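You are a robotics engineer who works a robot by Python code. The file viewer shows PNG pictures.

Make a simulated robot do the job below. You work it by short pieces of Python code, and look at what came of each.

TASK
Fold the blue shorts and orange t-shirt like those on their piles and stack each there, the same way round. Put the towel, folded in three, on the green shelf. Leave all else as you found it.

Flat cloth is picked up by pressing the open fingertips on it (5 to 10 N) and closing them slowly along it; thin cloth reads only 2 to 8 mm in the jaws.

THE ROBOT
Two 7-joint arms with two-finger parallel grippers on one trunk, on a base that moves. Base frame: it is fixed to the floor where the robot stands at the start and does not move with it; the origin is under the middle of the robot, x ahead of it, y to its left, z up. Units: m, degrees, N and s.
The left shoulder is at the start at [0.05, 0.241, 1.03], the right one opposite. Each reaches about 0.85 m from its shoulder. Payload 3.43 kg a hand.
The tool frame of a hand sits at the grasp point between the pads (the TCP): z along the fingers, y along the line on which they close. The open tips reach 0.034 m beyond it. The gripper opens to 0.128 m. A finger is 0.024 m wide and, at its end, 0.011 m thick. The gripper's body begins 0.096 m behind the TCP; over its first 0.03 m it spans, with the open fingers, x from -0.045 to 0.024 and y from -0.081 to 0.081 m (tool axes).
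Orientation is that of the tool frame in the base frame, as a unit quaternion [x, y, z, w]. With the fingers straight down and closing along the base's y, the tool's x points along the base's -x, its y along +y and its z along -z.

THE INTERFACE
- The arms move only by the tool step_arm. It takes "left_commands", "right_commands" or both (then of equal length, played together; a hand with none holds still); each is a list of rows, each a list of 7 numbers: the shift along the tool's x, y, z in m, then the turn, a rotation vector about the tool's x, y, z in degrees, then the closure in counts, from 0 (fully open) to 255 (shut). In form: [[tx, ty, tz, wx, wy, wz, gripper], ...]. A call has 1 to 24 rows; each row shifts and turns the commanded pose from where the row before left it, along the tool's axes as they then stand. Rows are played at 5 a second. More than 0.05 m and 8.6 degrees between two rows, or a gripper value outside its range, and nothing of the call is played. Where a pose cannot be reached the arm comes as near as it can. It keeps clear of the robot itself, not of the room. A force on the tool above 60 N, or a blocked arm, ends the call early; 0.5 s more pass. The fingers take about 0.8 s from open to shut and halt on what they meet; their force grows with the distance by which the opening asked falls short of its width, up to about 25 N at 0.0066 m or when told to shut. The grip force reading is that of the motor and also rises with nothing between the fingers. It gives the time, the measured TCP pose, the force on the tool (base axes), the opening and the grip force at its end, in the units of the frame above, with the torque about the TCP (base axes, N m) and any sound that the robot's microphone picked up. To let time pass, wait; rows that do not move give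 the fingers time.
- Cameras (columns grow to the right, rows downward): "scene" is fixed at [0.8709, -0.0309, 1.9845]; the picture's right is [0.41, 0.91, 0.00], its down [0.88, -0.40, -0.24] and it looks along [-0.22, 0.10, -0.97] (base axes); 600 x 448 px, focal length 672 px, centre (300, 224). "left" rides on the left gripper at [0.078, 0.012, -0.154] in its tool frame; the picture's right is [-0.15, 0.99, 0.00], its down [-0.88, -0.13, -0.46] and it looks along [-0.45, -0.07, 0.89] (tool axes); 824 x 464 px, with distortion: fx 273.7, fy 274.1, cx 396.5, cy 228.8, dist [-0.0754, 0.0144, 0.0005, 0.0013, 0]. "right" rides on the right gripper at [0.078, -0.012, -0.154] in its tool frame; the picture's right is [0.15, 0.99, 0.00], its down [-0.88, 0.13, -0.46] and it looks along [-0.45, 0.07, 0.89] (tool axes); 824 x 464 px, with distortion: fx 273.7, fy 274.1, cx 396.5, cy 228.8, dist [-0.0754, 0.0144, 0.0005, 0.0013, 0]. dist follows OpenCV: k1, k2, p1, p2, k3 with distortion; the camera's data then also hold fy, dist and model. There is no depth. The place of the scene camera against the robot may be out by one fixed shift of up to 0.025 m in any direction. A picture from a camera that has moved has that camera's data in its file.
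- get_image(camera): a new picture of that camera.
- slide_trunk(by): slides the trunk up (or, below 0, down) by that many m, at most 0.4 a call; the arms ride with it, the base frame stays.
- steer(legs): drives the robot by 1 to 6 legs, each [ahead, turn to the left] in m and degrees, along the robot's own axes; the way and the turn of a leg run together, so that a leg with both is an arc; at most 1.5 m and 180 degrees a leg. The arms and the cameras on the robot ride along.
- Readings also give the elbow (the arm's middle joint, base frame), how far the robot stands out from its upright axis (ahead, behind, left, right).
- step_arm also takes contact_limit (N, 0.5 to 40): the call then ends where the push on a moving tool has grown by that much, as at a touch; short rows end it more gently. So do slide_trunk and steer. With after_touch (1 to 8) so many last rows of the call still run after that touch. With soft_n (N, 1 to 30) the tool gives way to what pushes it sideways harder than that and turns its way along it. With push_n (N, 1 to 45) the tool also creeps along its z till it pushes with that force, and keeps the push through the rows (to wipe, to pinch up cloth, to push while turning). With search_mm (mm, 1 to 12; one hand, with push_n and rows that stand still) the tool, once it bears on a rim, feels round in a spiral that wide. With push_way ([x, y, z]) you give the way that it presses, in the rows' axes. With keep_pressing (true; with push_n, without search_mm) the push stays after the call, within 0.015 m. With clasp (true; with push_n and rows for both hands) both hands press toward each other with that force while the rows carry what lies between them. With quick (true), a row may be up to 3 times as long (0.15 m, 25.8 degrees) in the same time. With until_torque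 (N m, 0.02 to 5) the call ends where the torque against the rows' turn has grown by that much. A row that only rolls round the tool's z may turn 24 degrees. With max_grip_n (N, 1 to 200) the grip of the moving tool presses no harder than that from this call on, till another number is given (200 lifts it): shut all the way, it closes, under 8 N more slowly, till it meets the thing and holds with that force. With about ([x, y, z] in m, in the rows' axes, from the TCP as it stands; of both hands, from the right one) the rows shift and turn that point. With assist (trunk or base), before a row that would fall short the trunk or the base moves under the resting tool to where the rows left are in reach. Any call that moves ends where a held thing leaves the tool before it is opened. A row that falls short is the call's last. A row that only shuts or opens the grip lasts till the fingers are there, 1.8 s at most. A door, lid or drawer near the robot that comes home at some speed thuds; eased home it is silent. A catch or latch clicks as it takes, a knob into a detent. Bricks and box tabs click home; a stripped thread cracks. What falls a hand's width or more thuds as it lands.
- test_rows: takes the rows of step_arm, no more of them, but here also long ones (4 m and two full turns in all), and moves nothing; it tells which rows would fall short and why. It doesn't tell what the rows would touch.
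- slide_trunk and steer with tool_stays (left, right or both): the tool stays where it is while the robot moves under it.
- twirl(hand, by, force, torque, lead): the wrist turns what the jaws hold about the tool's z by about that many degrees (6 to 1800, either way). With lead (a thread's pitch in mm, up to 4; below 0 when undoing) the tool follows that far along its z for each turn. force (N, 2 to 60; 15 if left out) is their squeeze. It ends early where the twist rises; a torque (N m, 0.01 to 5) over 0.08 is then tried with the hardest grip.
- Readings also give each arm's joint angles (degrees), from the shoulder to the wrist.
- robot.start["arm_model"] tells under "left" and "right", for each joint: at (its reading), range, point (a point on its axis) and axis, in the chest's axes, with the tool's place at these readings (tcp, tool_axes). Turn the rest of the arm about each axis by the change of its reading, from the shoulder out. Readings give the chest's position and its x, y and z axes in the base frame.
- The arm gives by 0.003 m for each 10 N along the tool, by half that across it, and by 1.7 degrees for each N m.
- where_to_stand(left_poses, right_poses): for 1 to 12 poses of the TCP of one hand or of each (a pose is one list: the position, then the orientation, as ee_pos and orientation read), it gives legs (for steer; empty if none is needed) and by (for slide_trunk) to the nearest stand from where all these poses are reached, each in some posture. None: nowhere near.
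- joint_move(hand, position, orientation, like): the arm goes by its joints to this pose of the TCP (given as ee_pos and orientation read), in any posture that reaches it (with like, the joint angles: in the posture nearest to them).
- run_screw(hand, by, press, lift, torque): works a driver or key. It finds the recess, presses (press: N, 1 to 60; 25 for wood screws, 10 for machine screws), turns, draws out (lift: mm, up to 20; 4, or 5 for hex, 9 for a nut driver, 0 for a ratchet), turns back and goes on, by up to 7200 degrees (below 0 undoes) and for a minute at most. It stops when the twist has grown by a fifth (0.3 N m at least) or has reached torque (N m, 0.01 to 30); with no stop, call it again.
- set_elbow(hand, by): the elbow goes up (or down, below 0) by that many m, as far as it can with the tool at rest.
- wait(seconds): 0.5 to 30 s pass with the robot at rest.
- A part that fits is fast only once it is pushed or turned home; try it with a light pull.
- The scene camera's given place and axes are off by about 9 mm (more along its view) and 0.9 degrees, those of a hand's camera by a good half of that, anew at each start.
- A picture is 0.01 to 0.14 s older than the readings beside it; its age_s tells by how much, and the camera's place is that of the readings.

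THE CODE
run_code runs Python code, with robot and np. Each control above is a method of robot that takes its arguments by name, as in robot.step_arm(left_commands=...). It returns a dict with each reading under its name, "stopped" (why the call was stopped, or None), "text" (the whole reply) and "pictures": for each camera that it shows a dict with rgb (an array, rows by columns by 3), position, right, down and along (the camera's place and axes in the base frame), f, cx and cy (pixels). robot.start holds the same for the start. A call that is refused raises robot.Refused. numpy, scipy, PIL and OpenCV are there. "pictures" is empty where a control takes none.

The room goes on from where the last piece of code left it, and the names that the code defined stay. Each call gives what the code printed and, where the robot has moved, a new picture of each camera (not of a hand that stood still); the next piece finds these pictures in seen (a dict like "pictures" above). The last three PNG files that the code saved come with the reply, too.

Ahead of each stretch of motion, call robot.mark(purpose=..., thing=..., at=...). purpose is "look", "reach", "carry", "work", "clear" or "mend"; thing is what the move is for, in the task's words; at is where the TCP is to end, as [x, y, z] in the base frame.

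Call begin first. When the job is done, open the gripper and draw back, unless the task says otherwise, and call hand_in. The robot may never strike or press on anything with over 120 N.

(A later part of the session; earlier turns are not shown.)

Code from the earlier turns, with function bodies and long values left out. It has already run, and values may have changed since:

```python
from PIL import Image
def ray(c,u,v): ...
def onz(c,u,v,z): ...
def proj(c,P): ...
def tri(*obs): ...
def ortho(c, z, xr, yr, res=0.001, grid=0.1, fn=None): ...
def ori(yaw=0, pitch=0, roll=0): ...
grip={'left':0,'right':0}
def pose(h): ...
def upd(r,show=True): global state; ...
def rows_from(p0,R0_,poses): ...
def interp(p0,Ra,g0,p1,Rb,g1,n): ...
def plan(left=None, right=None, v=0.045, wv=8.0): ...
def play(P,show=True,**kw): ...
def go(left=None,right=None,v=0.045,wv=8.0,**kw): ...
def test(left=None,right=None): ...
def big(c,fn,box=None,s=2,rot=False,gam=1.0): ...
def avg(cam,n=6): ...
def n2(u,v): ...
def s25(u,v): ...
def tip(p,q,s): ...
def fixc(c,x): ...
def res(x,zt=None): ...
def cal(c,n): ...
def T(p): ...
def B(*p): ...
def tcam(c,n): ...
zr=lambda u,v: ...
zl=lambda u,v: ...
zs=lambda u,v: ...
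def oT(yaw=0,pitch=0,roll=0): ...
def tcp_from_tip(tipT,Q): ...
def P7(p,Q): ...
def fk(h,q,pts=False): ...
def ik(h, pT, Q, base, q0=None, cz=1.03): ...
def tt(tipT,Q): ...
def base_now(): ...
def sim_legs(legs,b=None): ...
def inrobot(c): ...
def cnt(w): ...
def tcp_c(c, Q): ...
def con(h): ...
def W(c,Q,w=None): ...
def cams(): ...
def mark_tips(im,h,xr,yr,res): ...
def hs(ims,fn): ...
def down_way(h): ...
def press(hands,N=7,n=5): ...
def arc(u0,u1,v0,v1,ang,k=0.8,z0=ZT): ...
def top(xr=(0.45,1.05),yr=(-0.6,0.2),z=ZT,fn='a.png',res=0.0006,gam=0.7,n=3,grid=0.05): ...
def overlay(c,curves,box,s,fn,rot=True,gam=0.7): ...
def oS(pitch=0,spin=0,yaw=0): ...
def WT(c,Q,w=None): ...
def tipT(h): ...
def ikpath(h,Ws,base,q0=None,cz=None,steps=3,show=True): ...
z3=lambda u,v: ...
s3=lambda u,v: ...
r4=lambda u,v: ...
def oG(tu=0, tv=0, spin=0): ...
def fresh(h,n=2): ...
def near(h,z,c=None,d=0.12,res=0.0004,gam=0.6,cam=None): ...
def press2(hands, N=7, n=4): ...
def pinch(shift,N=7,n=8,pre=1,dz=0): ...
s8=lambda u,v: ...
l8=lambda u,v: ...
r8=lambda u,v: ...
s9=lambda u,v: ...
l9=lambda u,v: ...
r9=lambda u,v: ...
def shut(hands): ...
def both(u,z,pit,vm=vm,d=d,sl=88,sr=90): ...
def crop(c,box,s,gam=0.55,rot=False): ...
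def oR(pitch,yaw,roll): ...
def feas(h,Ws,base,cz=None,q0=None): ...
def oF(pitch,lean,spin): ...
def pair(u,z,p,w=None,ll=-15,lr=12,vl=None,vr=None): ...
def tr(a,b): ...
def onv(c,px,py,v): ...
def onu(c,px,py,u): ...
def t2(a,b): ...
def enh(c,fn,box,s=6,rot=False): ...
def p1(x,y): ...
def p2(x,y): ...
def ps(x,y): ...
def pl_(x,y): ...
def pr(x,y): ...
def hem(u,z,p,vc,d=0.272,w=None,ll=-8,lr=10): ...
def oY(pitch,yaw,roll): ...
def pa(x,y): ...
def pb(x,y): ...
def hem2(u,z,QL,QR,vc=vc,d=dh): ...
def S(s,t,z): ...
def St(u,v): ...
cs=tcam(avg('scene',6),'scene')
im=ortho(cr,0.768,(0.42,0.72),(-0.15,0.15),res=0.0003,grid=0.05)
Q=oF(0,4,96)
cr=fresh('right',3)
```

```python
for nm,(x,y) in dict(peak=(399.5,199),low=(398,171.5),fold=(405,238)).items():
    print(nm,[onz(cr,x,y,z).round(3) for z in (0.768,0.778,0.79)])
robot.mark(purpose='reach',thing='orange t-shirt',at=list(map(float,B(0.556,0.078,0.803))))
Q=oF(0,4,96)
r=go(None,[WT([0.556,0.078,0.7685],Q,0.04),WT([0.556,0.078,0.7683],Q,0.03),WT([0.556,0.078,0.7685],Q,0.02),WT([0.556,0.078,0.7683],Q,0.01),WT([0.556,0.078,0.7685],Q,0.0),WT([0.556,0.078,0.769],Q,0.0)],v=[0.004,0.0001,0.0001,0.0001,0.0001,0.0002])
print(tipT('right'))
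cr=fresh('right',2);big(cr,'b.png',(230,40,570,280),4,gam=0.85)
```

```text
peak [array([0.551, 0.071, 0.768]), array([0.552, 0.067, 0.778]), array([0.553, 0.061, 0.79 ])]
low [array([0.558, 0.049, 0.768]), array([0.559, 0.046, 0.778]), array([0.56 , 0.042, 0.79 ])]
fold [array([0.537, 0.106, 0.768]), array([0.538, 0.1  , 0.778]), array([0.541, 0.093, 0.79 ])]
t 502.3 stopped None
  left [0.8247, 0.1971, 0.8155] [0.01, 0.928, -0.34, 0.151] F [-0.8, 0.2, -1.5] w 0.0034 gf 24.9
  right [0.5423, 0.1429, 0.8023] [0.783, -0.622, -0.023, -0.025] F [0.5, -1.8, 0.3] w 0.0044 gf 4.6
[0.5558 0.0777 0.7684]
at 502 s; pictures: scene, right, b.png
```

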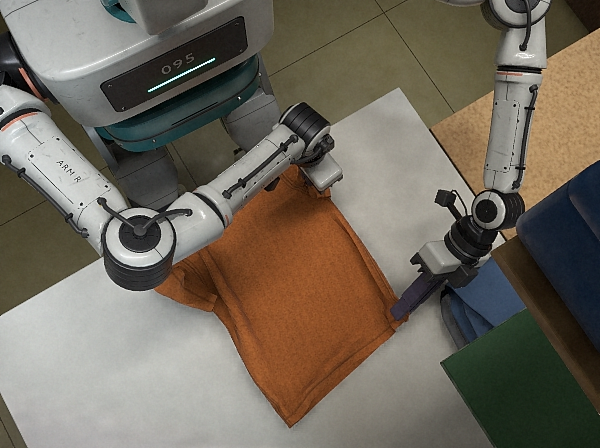

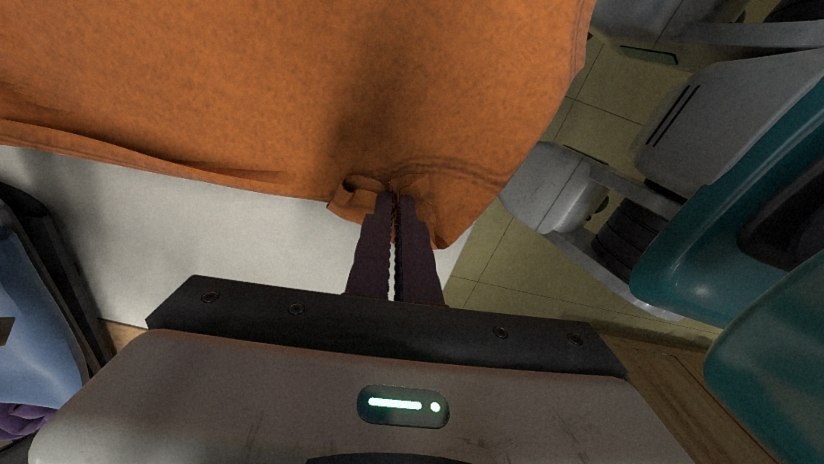

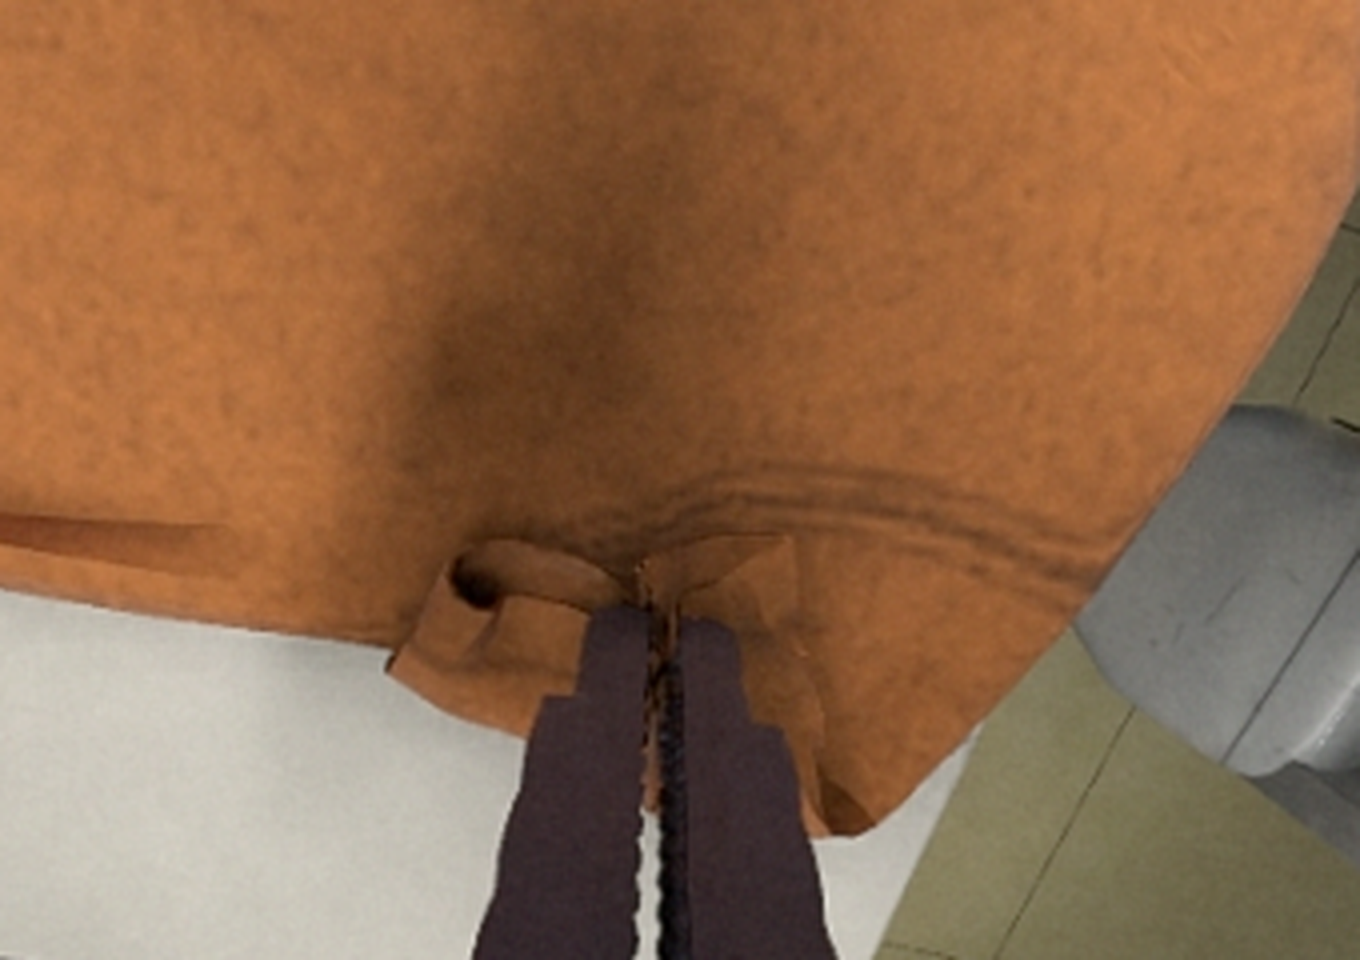

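```python
robot.mark(purpose='work',thing='orange t-shirt',at=list(map(float,B(*S(0.105,-0.052,0.81)))))
r=go(None,[WT([0.556,0.078,0.772],oF(0,4,96)),WT(S(0.096,0.152,0.822),oF(0,12,96))],v=[0.0012,0.014])
print(tipT('right'))
cr=fresh('right',3);big(cr,'b.png',(230,40,570,280),4,gam=0.85)
cs=tcam(avg('scene',4),'scene');enh(cs,'a.png',(240,150,360,250),s=8)
im=ortho(cr,0.768,(0.42,0.92),(-0.25,0.25),res=0.0005,grid=0.05);Image.fromarray(im).save('c.png')
```

```text
t 504.5 stopped None
  left [0.8248, 0.1972, 0.8155] [0.01, 0.928, -0.34, 0.151] F [-0.4, 0.9, -0.5] w 0.0034 gf 25.1
  right [0.5555, 0.124, 0.8558] [0.779, -0.619, -0.075, -0.074] F [-0.1, -1.4, -1.7] w 0.0044 gf 4.6
[0.5665 0.0621 0.8226]
at 505 s; pictures: scene, right, b.png, a.png, c.png
```

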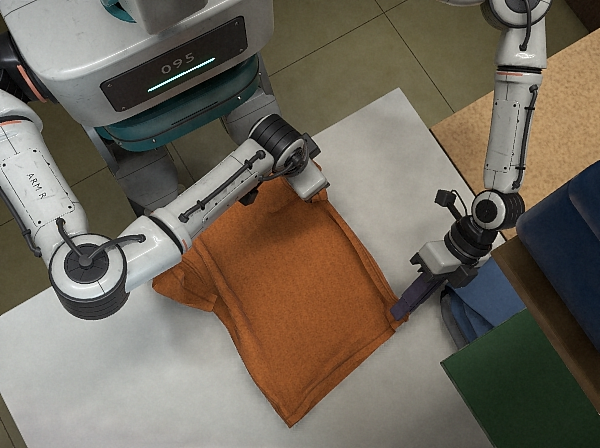

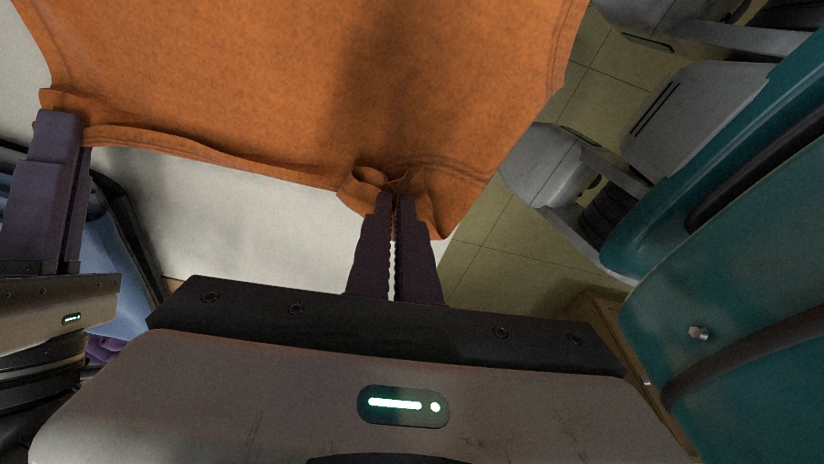

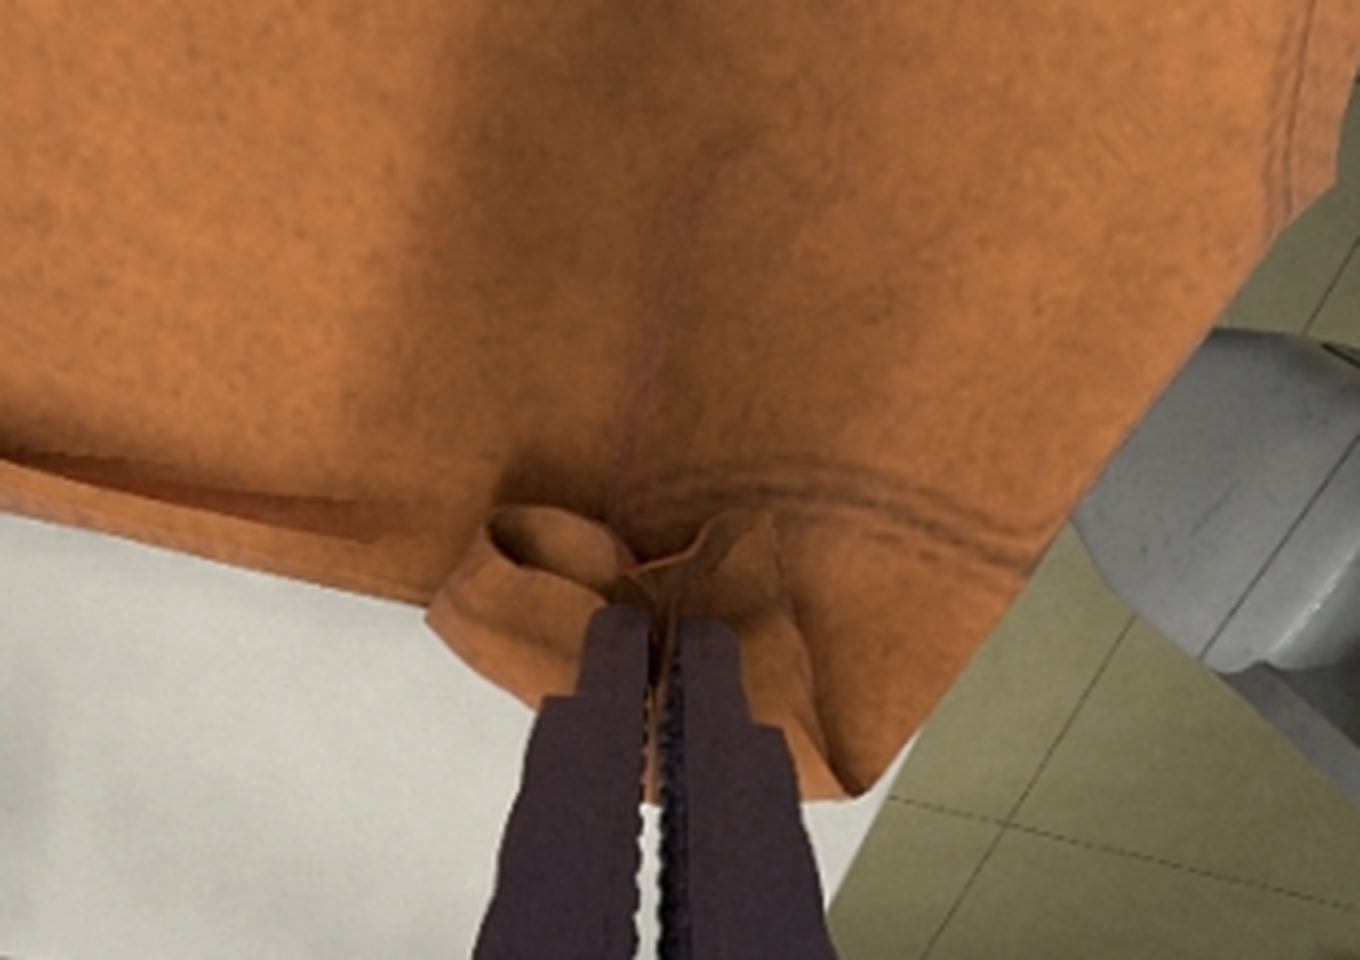

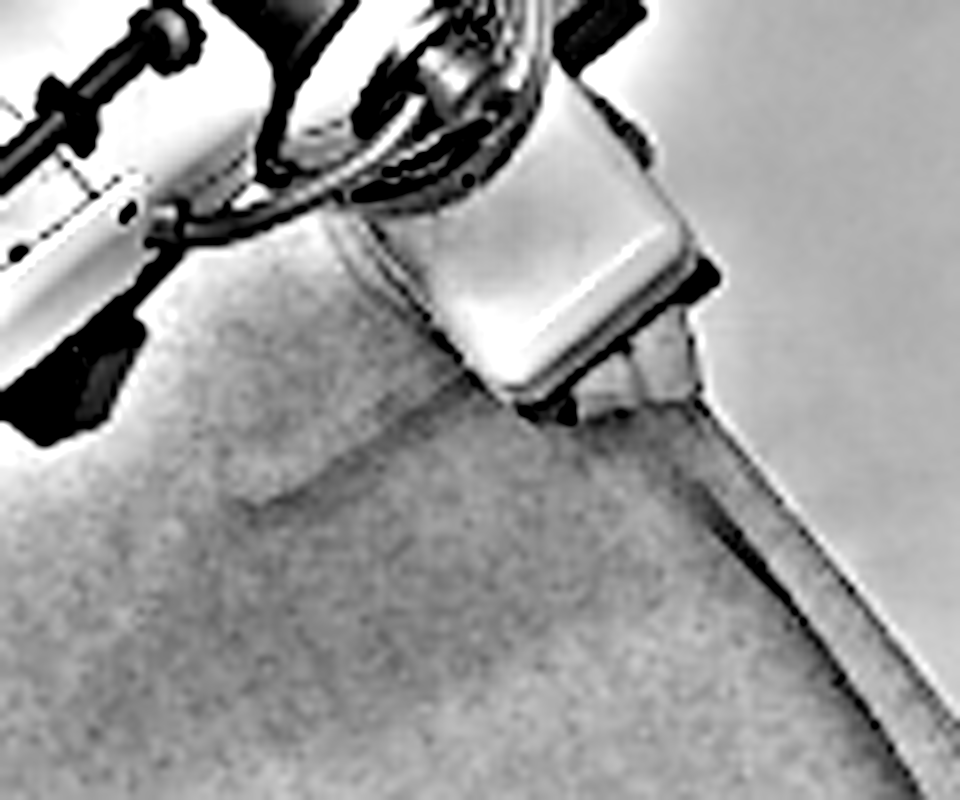

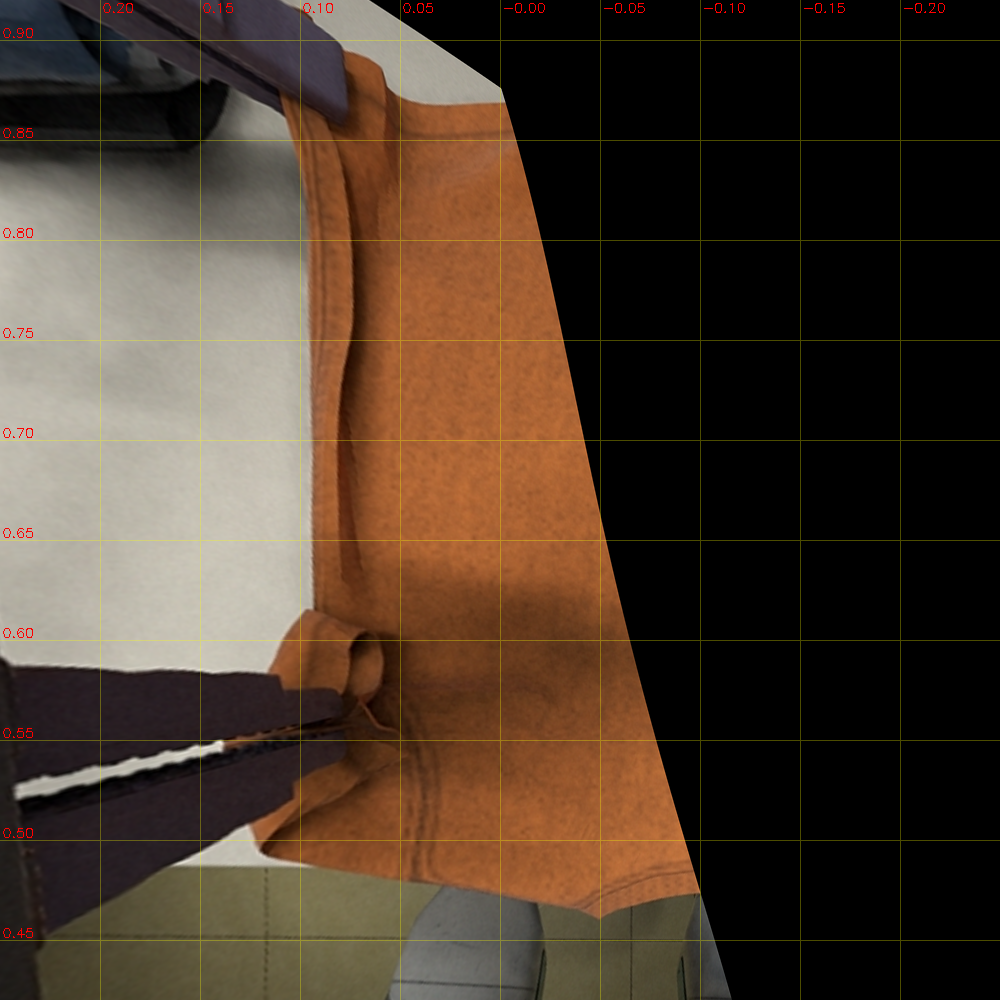

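```python
print(grip,cnt(0.0))
Lw=[WT(S(0.378,0.118,0.797),oG(13,-33,-6)),WT(S(0.378,0.090,0.812),oF(16,-5,2))]
Rw=[WT(S(0.099,0.130,0.855),oF(0,14,96)),WT(S(0.103,0.090,0.892),oF(0,16,97))]
Rw=[(w[0],w[1],255) for w in Rw]
r=test(Lw,Rw)
if 'every row is in reach' in r['text']:
    r=go(Lw,Rw,v=0.016,wv=7)
    cr=fresh('right',3);big(cr,'b.png',(0,0,620,300),2.2,gam=0.85)
    cl=fresh('left',3);big(cl,'c.png',(0,0,620,300),2.2,gam=0.7)
    cs=top((0.42,0.92),(-0.32,0.18),z=0.768,res=0.0005,n=3)
```

```text
{'left': 255, 'right': 255} 255.0
every row is in reach
t 506.5 stopped None
  left [0.8334, 0.1421, 0.8448] [-0.074, 0.987, -0.038, 0.14] F [-0.7, 0.1, -1.9] w 0.0034 gf 24.5
  right [0.5753, 0.0636, 0.9242] [0.779, -0.612, -0.098, -0.099] F [0.4, -1.3, -0.1] w 0.0044 gf 5.3
at 507 s; pictures: scene, right, left, b.png, c.png, a.png
```

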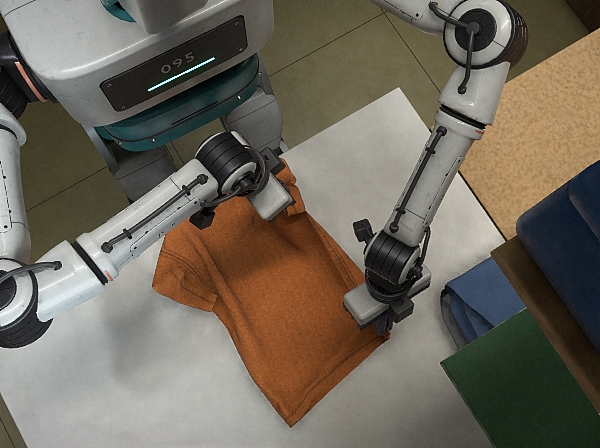

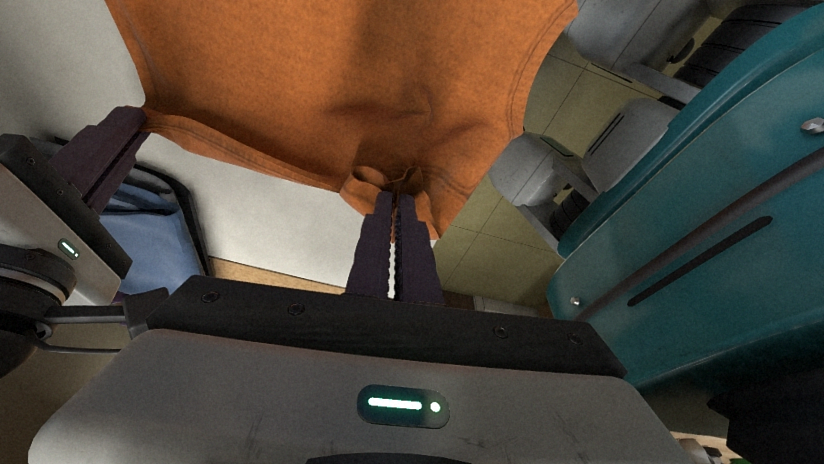

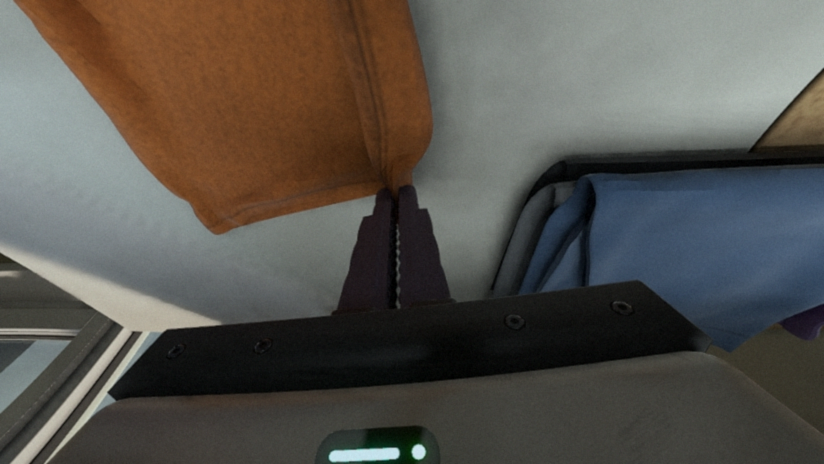

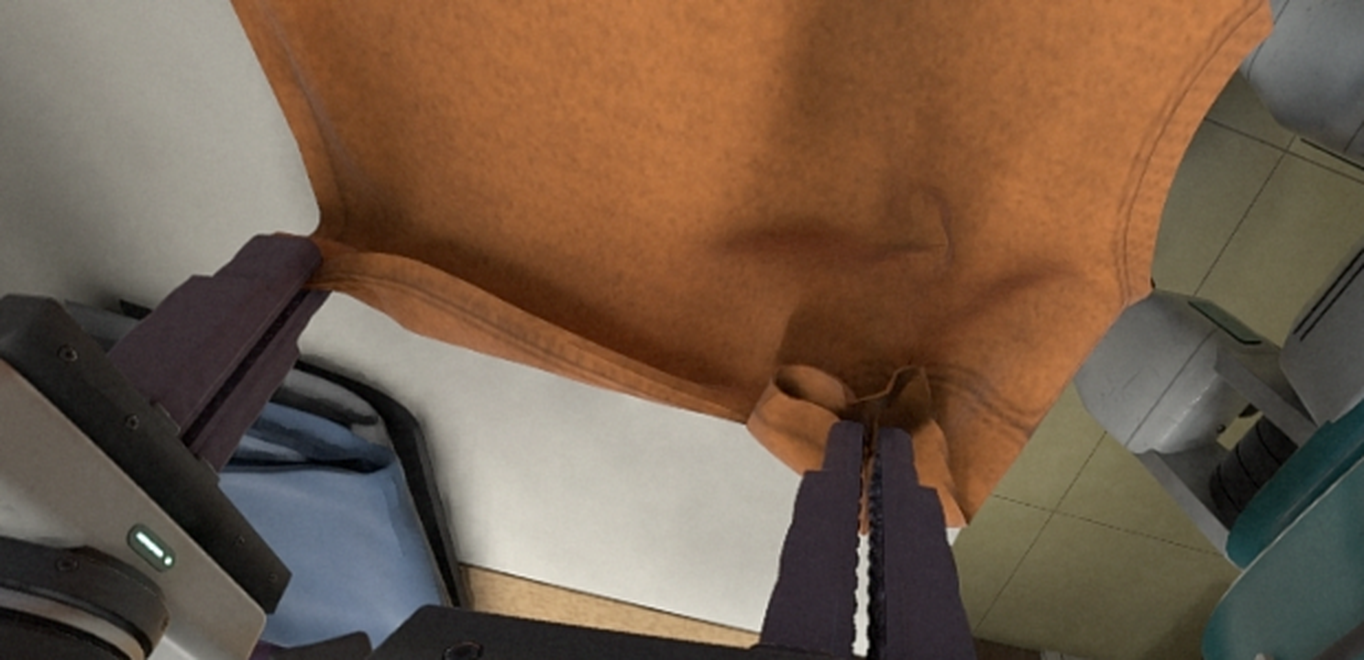

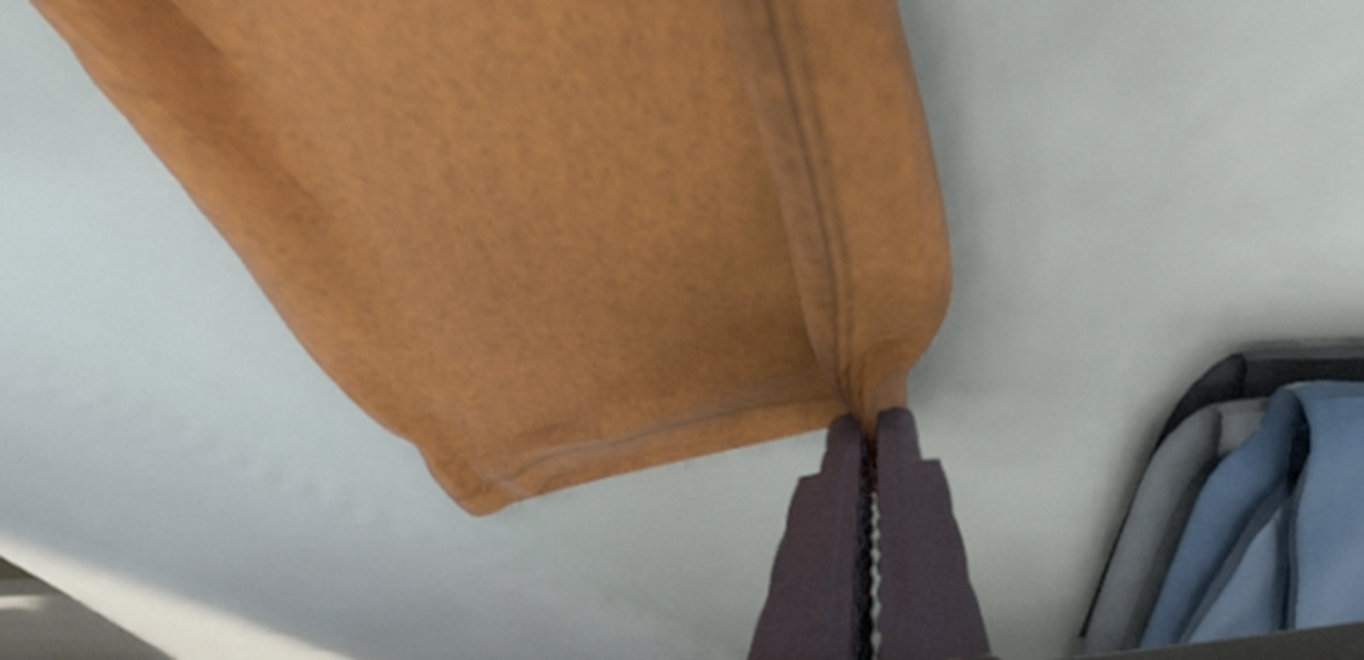

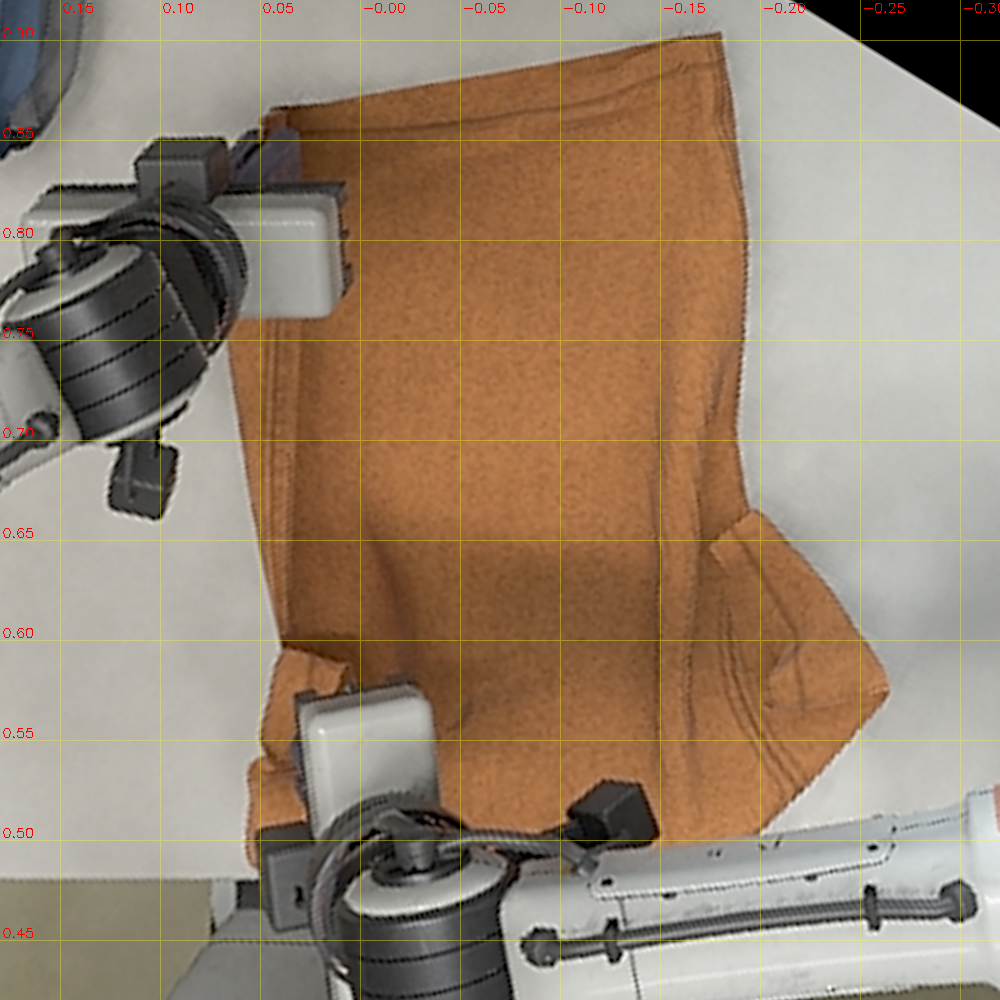

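```python
cr=fresh('right',4);enh(cr,'b.png',(280,60,540,270),s=5)
cs=tcam(avg('scene',6),'scene');enh(cs,'a.png',(230,140,350,240),s=8)
print(tipT('right'),proj(cs,np.array([tipT('right')])))
for nm,(x,y) in dict(seamend=(1030/2.2,430/2.2),seam2=(935/2.2,375/2.2),armpit=(748/2.2,424/2.2),foldnear=(965/2.2,525/2.2)).items():
    print(nm,[onz(cr,x,y,z).round(3) for z in (0.768,0.80,0.83,0.86,0.88)])
```

```text
[0.5788 0.002  0.8915] [[281.35959036 193.66571671]]
seamend [array([0.476, 0.045, 0.768]), array([0.489, 0.026, 0.8  ]), array([0.501, 0.008, 0.83 ]), array([ 0.513, -0.01 ,  0.86 ]), array([ 0.522, -0.022,  0.88 ])]
seam2 [array([0.539, 0.028, 0.768]), array([0.545, 0.011, 0.8  ]), array([ 0.551, -0.006,  0.83 ]), array([ 0.556, -0.022,  0.86 ]), array([ 0.56 , -0.033,  0.88 ])]
armpit [array([0.634, 0.092, 0.768]), array([0.629, 0.067, 0.8  ]), array([0.625, 0.045, 0.83 ]), array([0.621, 0.022, 0.86 ]), array([0.618, 0.006, 0.88 ])]
foldnear [array([0.484, 0.128, 0.768]), array([0.496, 0.1  , 0.8  ]), array([0.508, 0.073, 0.83 ]), array([0.519, 0.046, 0.86 ]), array([0.527, 0.029, 0.88 ])]
at 507 s; pictures: b.png, a.png
```

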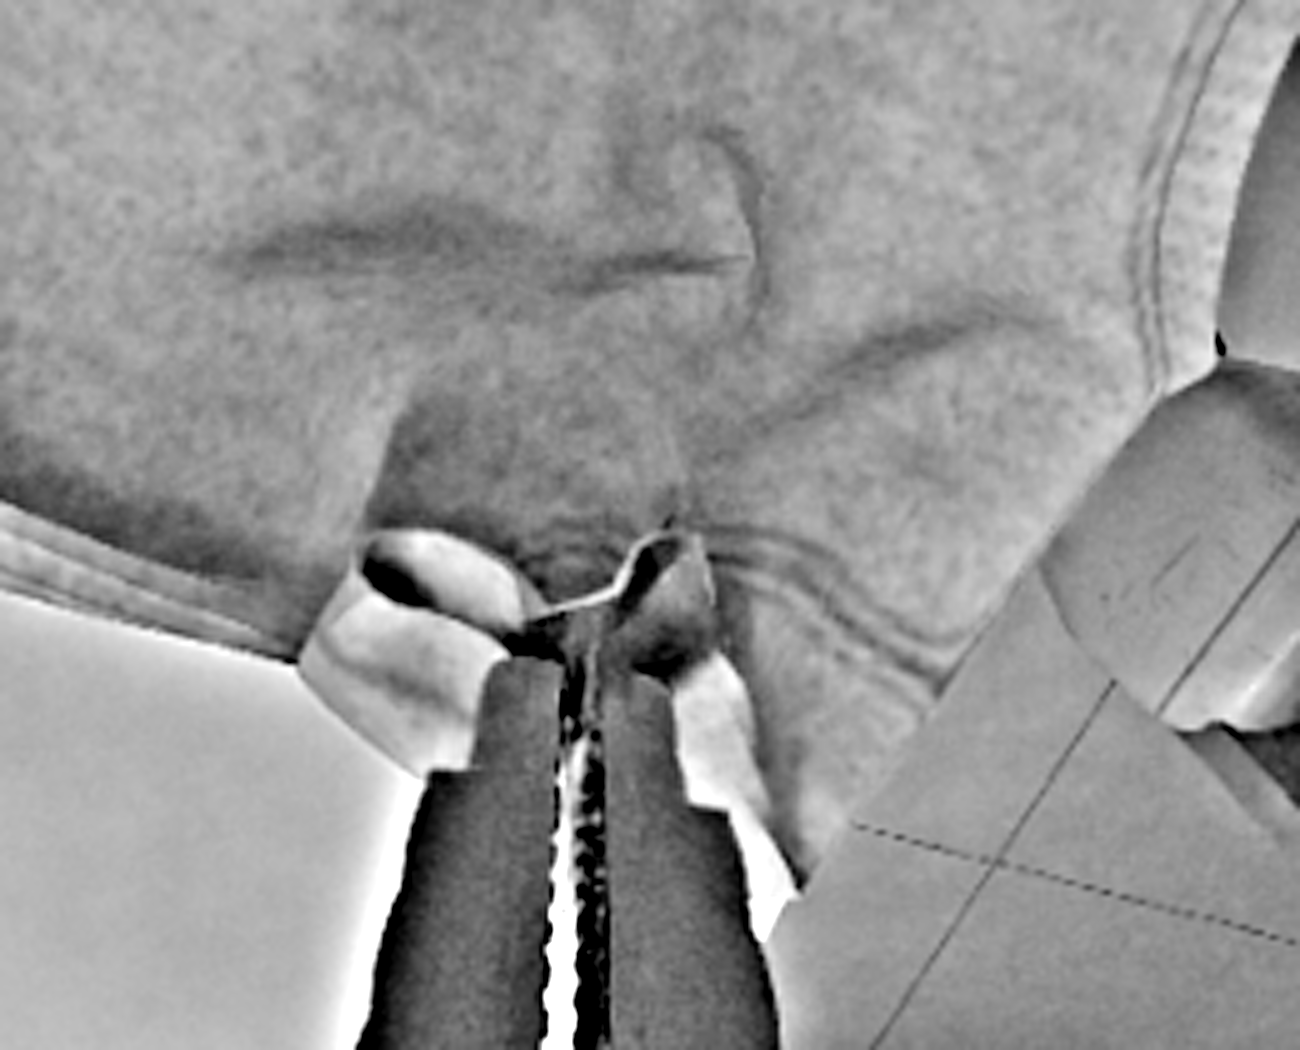

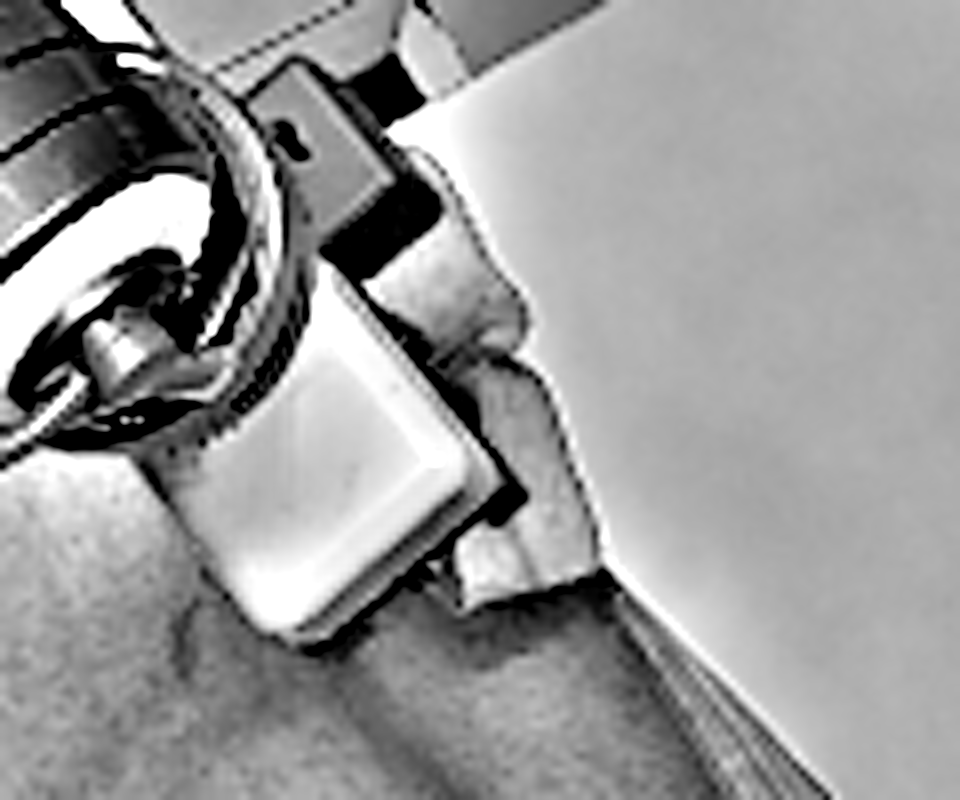

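```python
Rw=[WT(S(0.103,0.084,0.897),oF(0,-28,97))]
r=test(None,Rw)
ikpath('right',Rw,base_now())
if 'every row is in reach' in r['text']:
    r=go(None,Rw,v=0.016,wv=8)
    cr=fresh('right',3);big(cr,'b.png',(100,0,620,300),2.6,gam=0.85)
    cs=top((0.42,0.92),(-0.32,0.18),z=0.768,res=0.0005,n=3)
```

```text
right hand would fall short: row 1 (row 1: the arm would meet the robot's body; short by 0.003 m and 7.0 degrees; no clear posture reaches the last pose from here; it does with the tool turned by [8.0, 12.0, -6.0] degrees about the base axes; with assist the robot looks for a place from which the rows are in reach)
right [0.581 0.012 0.927] [  97.  -20.  -94.   81.  102. -112.    1.] 2.2 0.3 [ 0.6  -0.18  1.16] [0.58 0.12 1.14]
at 507 s; pictures: scene
```

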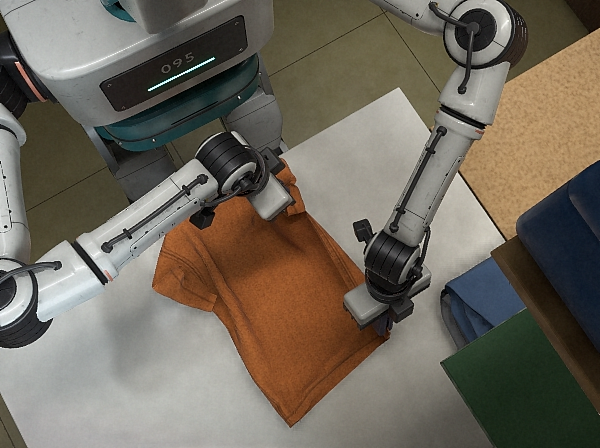

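```python
Rw=[WT(S(0.103,0.070,0.892),oF(0,-20,97))]
r=test(None,Rw)
if 'every row is in reach' in r['text']:
    r=go(None,Rw,v=0.016,wv=8)
    cr=fresh('right',3);big(cr,'b.png',(100,0,620,300),2.6,gam=0.85)
    cs=top((0.42,0.92),(-0.32,0.18),z=0.768,res=0.0005,n=3)
```

```text
every row is in reach
t 508.3 stopped None
  left [0.8331, 0.1409, 0.8446] [-0.073, 0.987, -0.038, 0.139] F [0.5, -0.8, -0.6] w 0.0034 gf 25.0
  right [0.5799, 0.0643, 0.9239] [0.777, -0.605, 0.124, 0.122] F [-0.3, 1.1, -0.1] w 0.0044 gf 5.0
at 508 s; pictures: scene, right, b.png, a.png
```

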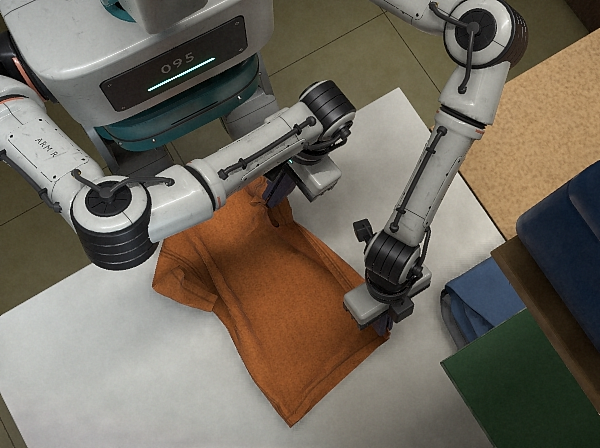

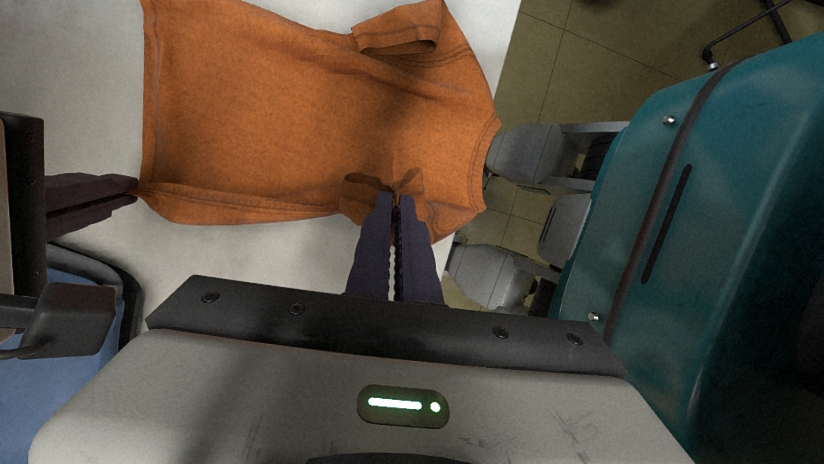

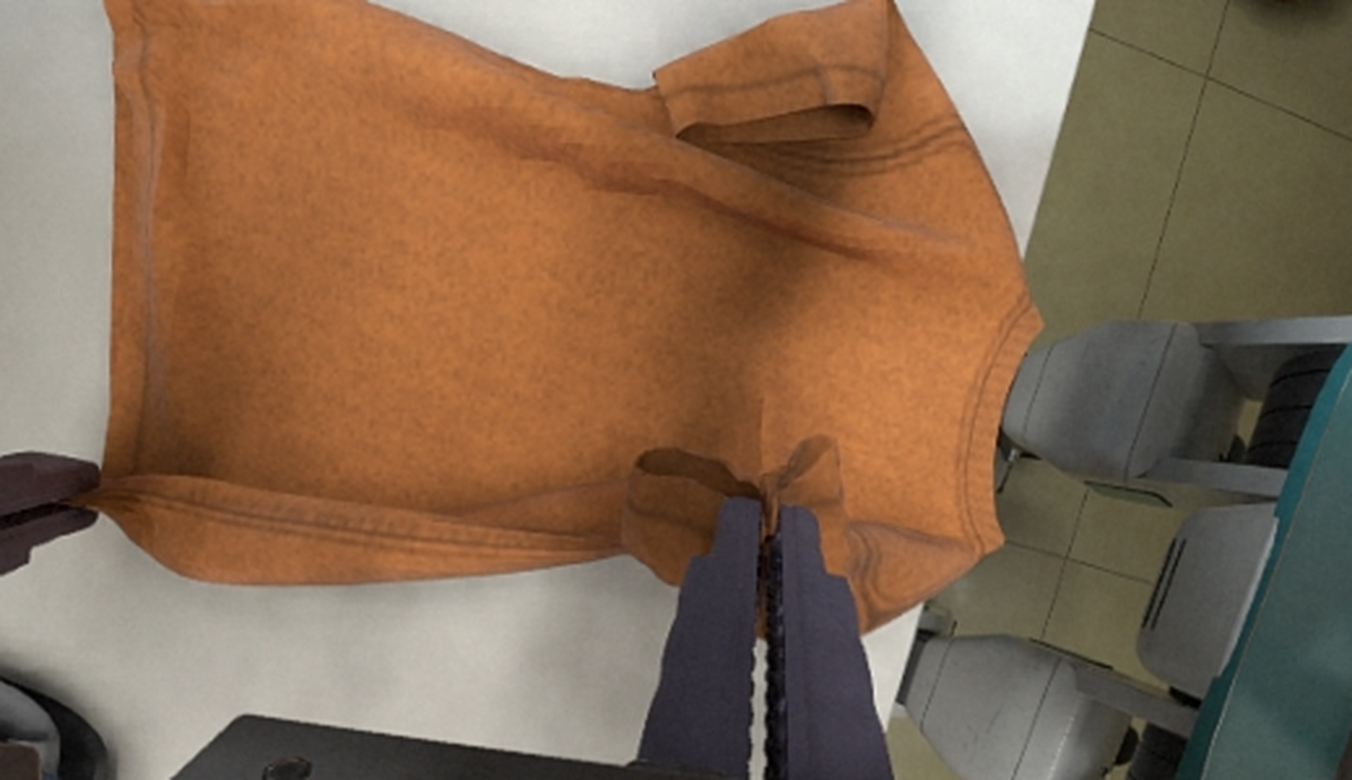

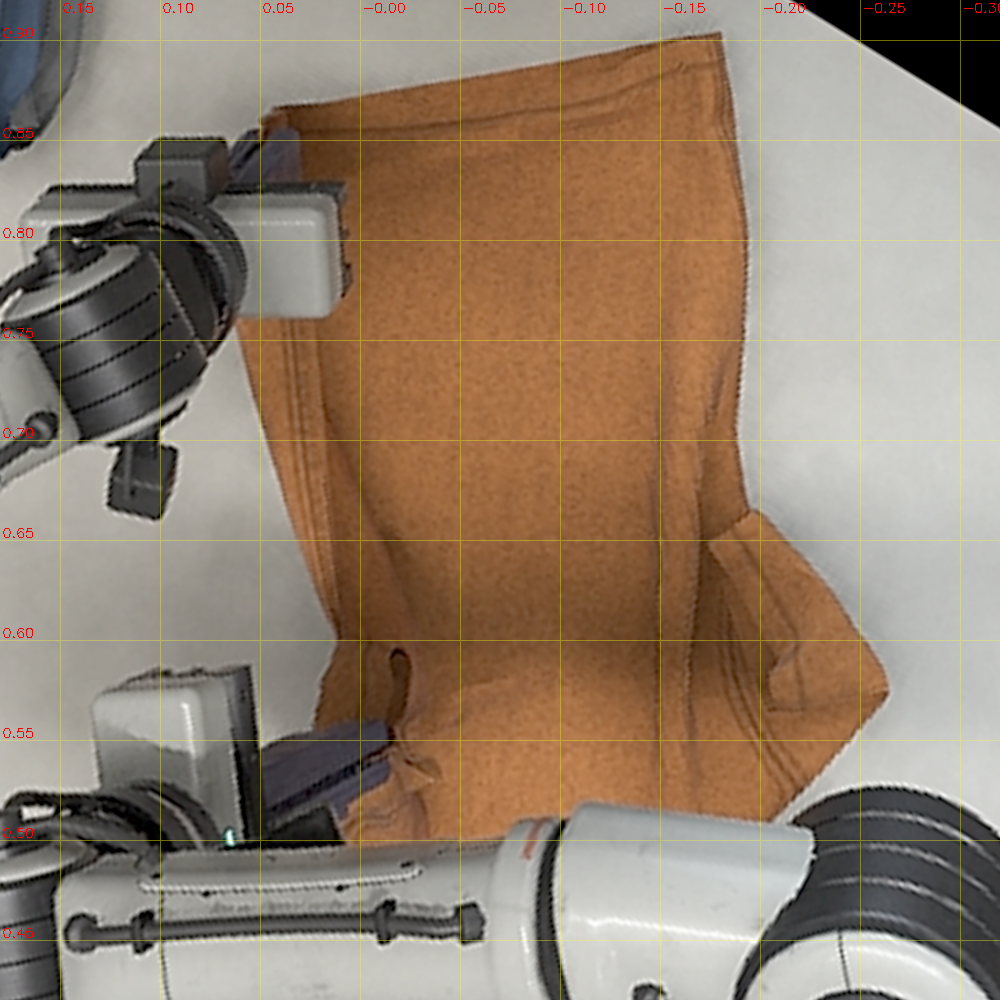

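```python
def so(u,v,z=0.768): return (cs,*proj(cs,np.array([[u,v,z]]))[0])
print(tri((cr,339.2,210.8),so(0.60,0.012)))
print(tri((cr,100+640/2.6,462/2.6),so(0.595,-0.02)))
print(tri((cr,100+830/2.6,437/2.6),so(0.532,-0.039)))
print(tipT('right'),tipT('left'))
im=ortho(cr,0.768,(0.42,0.92),(-0.32,0.18),res=0.0005,grid=0.05);Image.fromarray(im).save('c.png')
enh(cr,'b.png',(130,100,520,270),s=3.6)
```

```text
(array([ 0.6216, -0.0037,  0.8697]), [0.0025, 0.0025])
(array([ 0.6208, -0.0331,  0.8872]), [0.0009, 0.0009])
(array([ 0.572 , -0.0519,  0.9156]), [0.0003, 0.0003])
[ 0.5835 -0.0189  0.892 ] [0.8533 0.0347 0.812 ]
at 508 s; pictures: c.png, b.png
```

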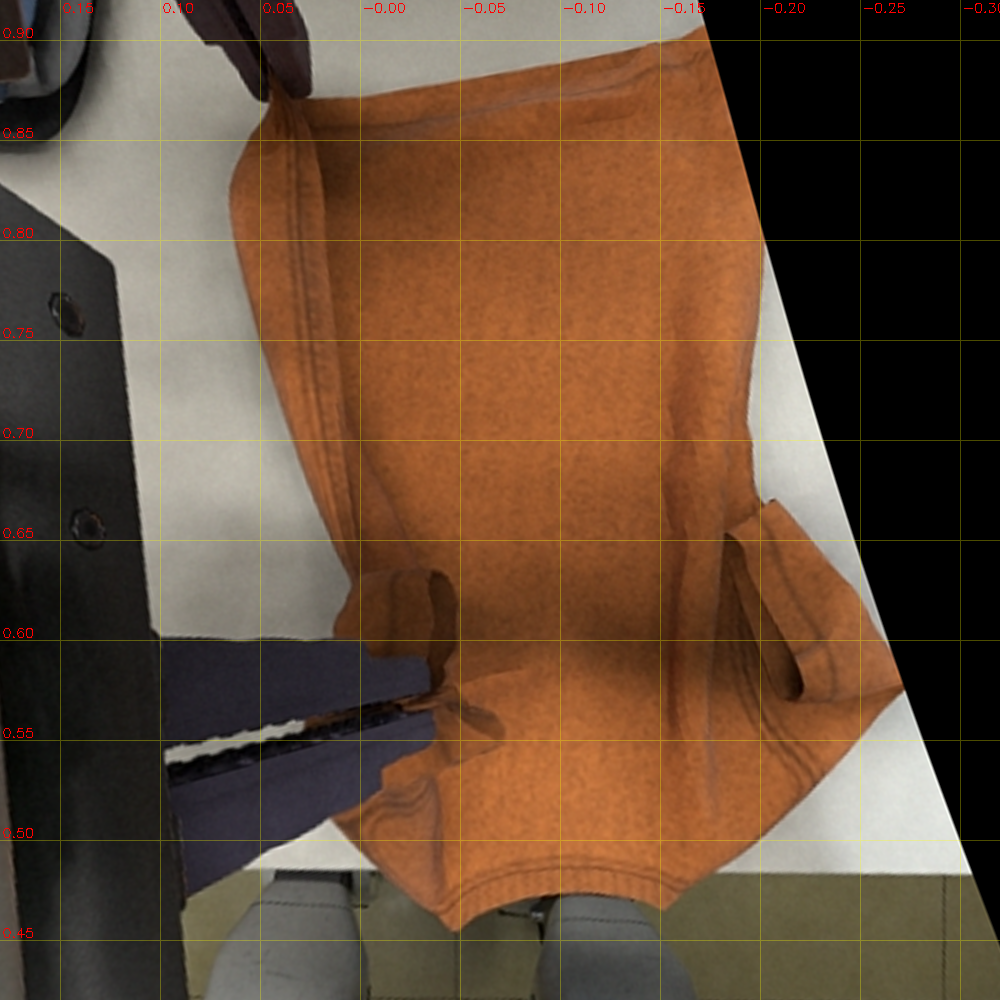

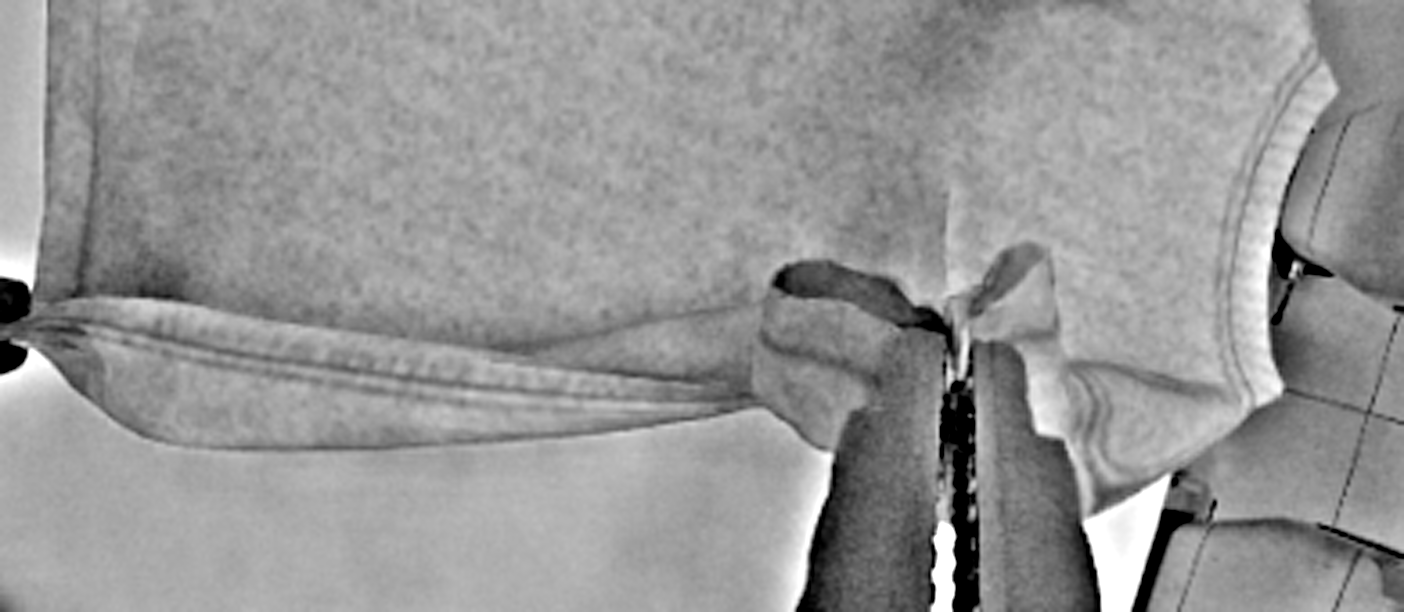

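```python
Lw=[WT(S(0.380,0.094,0.812),oF(16,-5,2)),WT(S(0.380,0.072,0.815),oF(18,8,4)),WT(S(0.380,0.048,0.803),oF(20,20,6)),WT(S(0.380,0.032,0.787),oF(22,27,7))]
Rw=[WT(S(0.100,0.112,0.850),oF(0,-8,97)),WT(S(0.100,0.066,0.856),oF(0,-14,97)),WT(S(0.100,0.020,0.832),oF(0,-8,97)),WT(S(0.100,-0.010,0.792),oF(0,0,97))]
r=test(Lw,Rw)
if 'every row is in reach' in r['text']:
    r=go(Lw,Rw,v=0.016,wv=7)
    cr=fresh('right',3);big(cr,'b.png',(0,0,620,300),2.2,gam=0.85)
    cl=fresh('left',3);big(cl,'c.png',(150,0,770,300),2.2,gam=0.7)
    cs=top((0.42,0.92),(-0.32,0.18),z=0.768,res=0.0005,n=3)
```

```text
every row is in reach
t 511.9 stopped None
  left [0.8496, 0.0679, 0.8154] [-0.161, 0.942, 0.229, 0.187] F [-0.4, 0.1, -2.2] w 0.0034 gf 25.0
  right [0.5956, -0.0242, 0.8252] [0.789, -0.614, 0.0, 0.0] F [-1.0, -0.8, 1.2] w 0.0044 gf 5.1
at 512 s; pictures: scene, right, left, b.png, c.png, a.png
```

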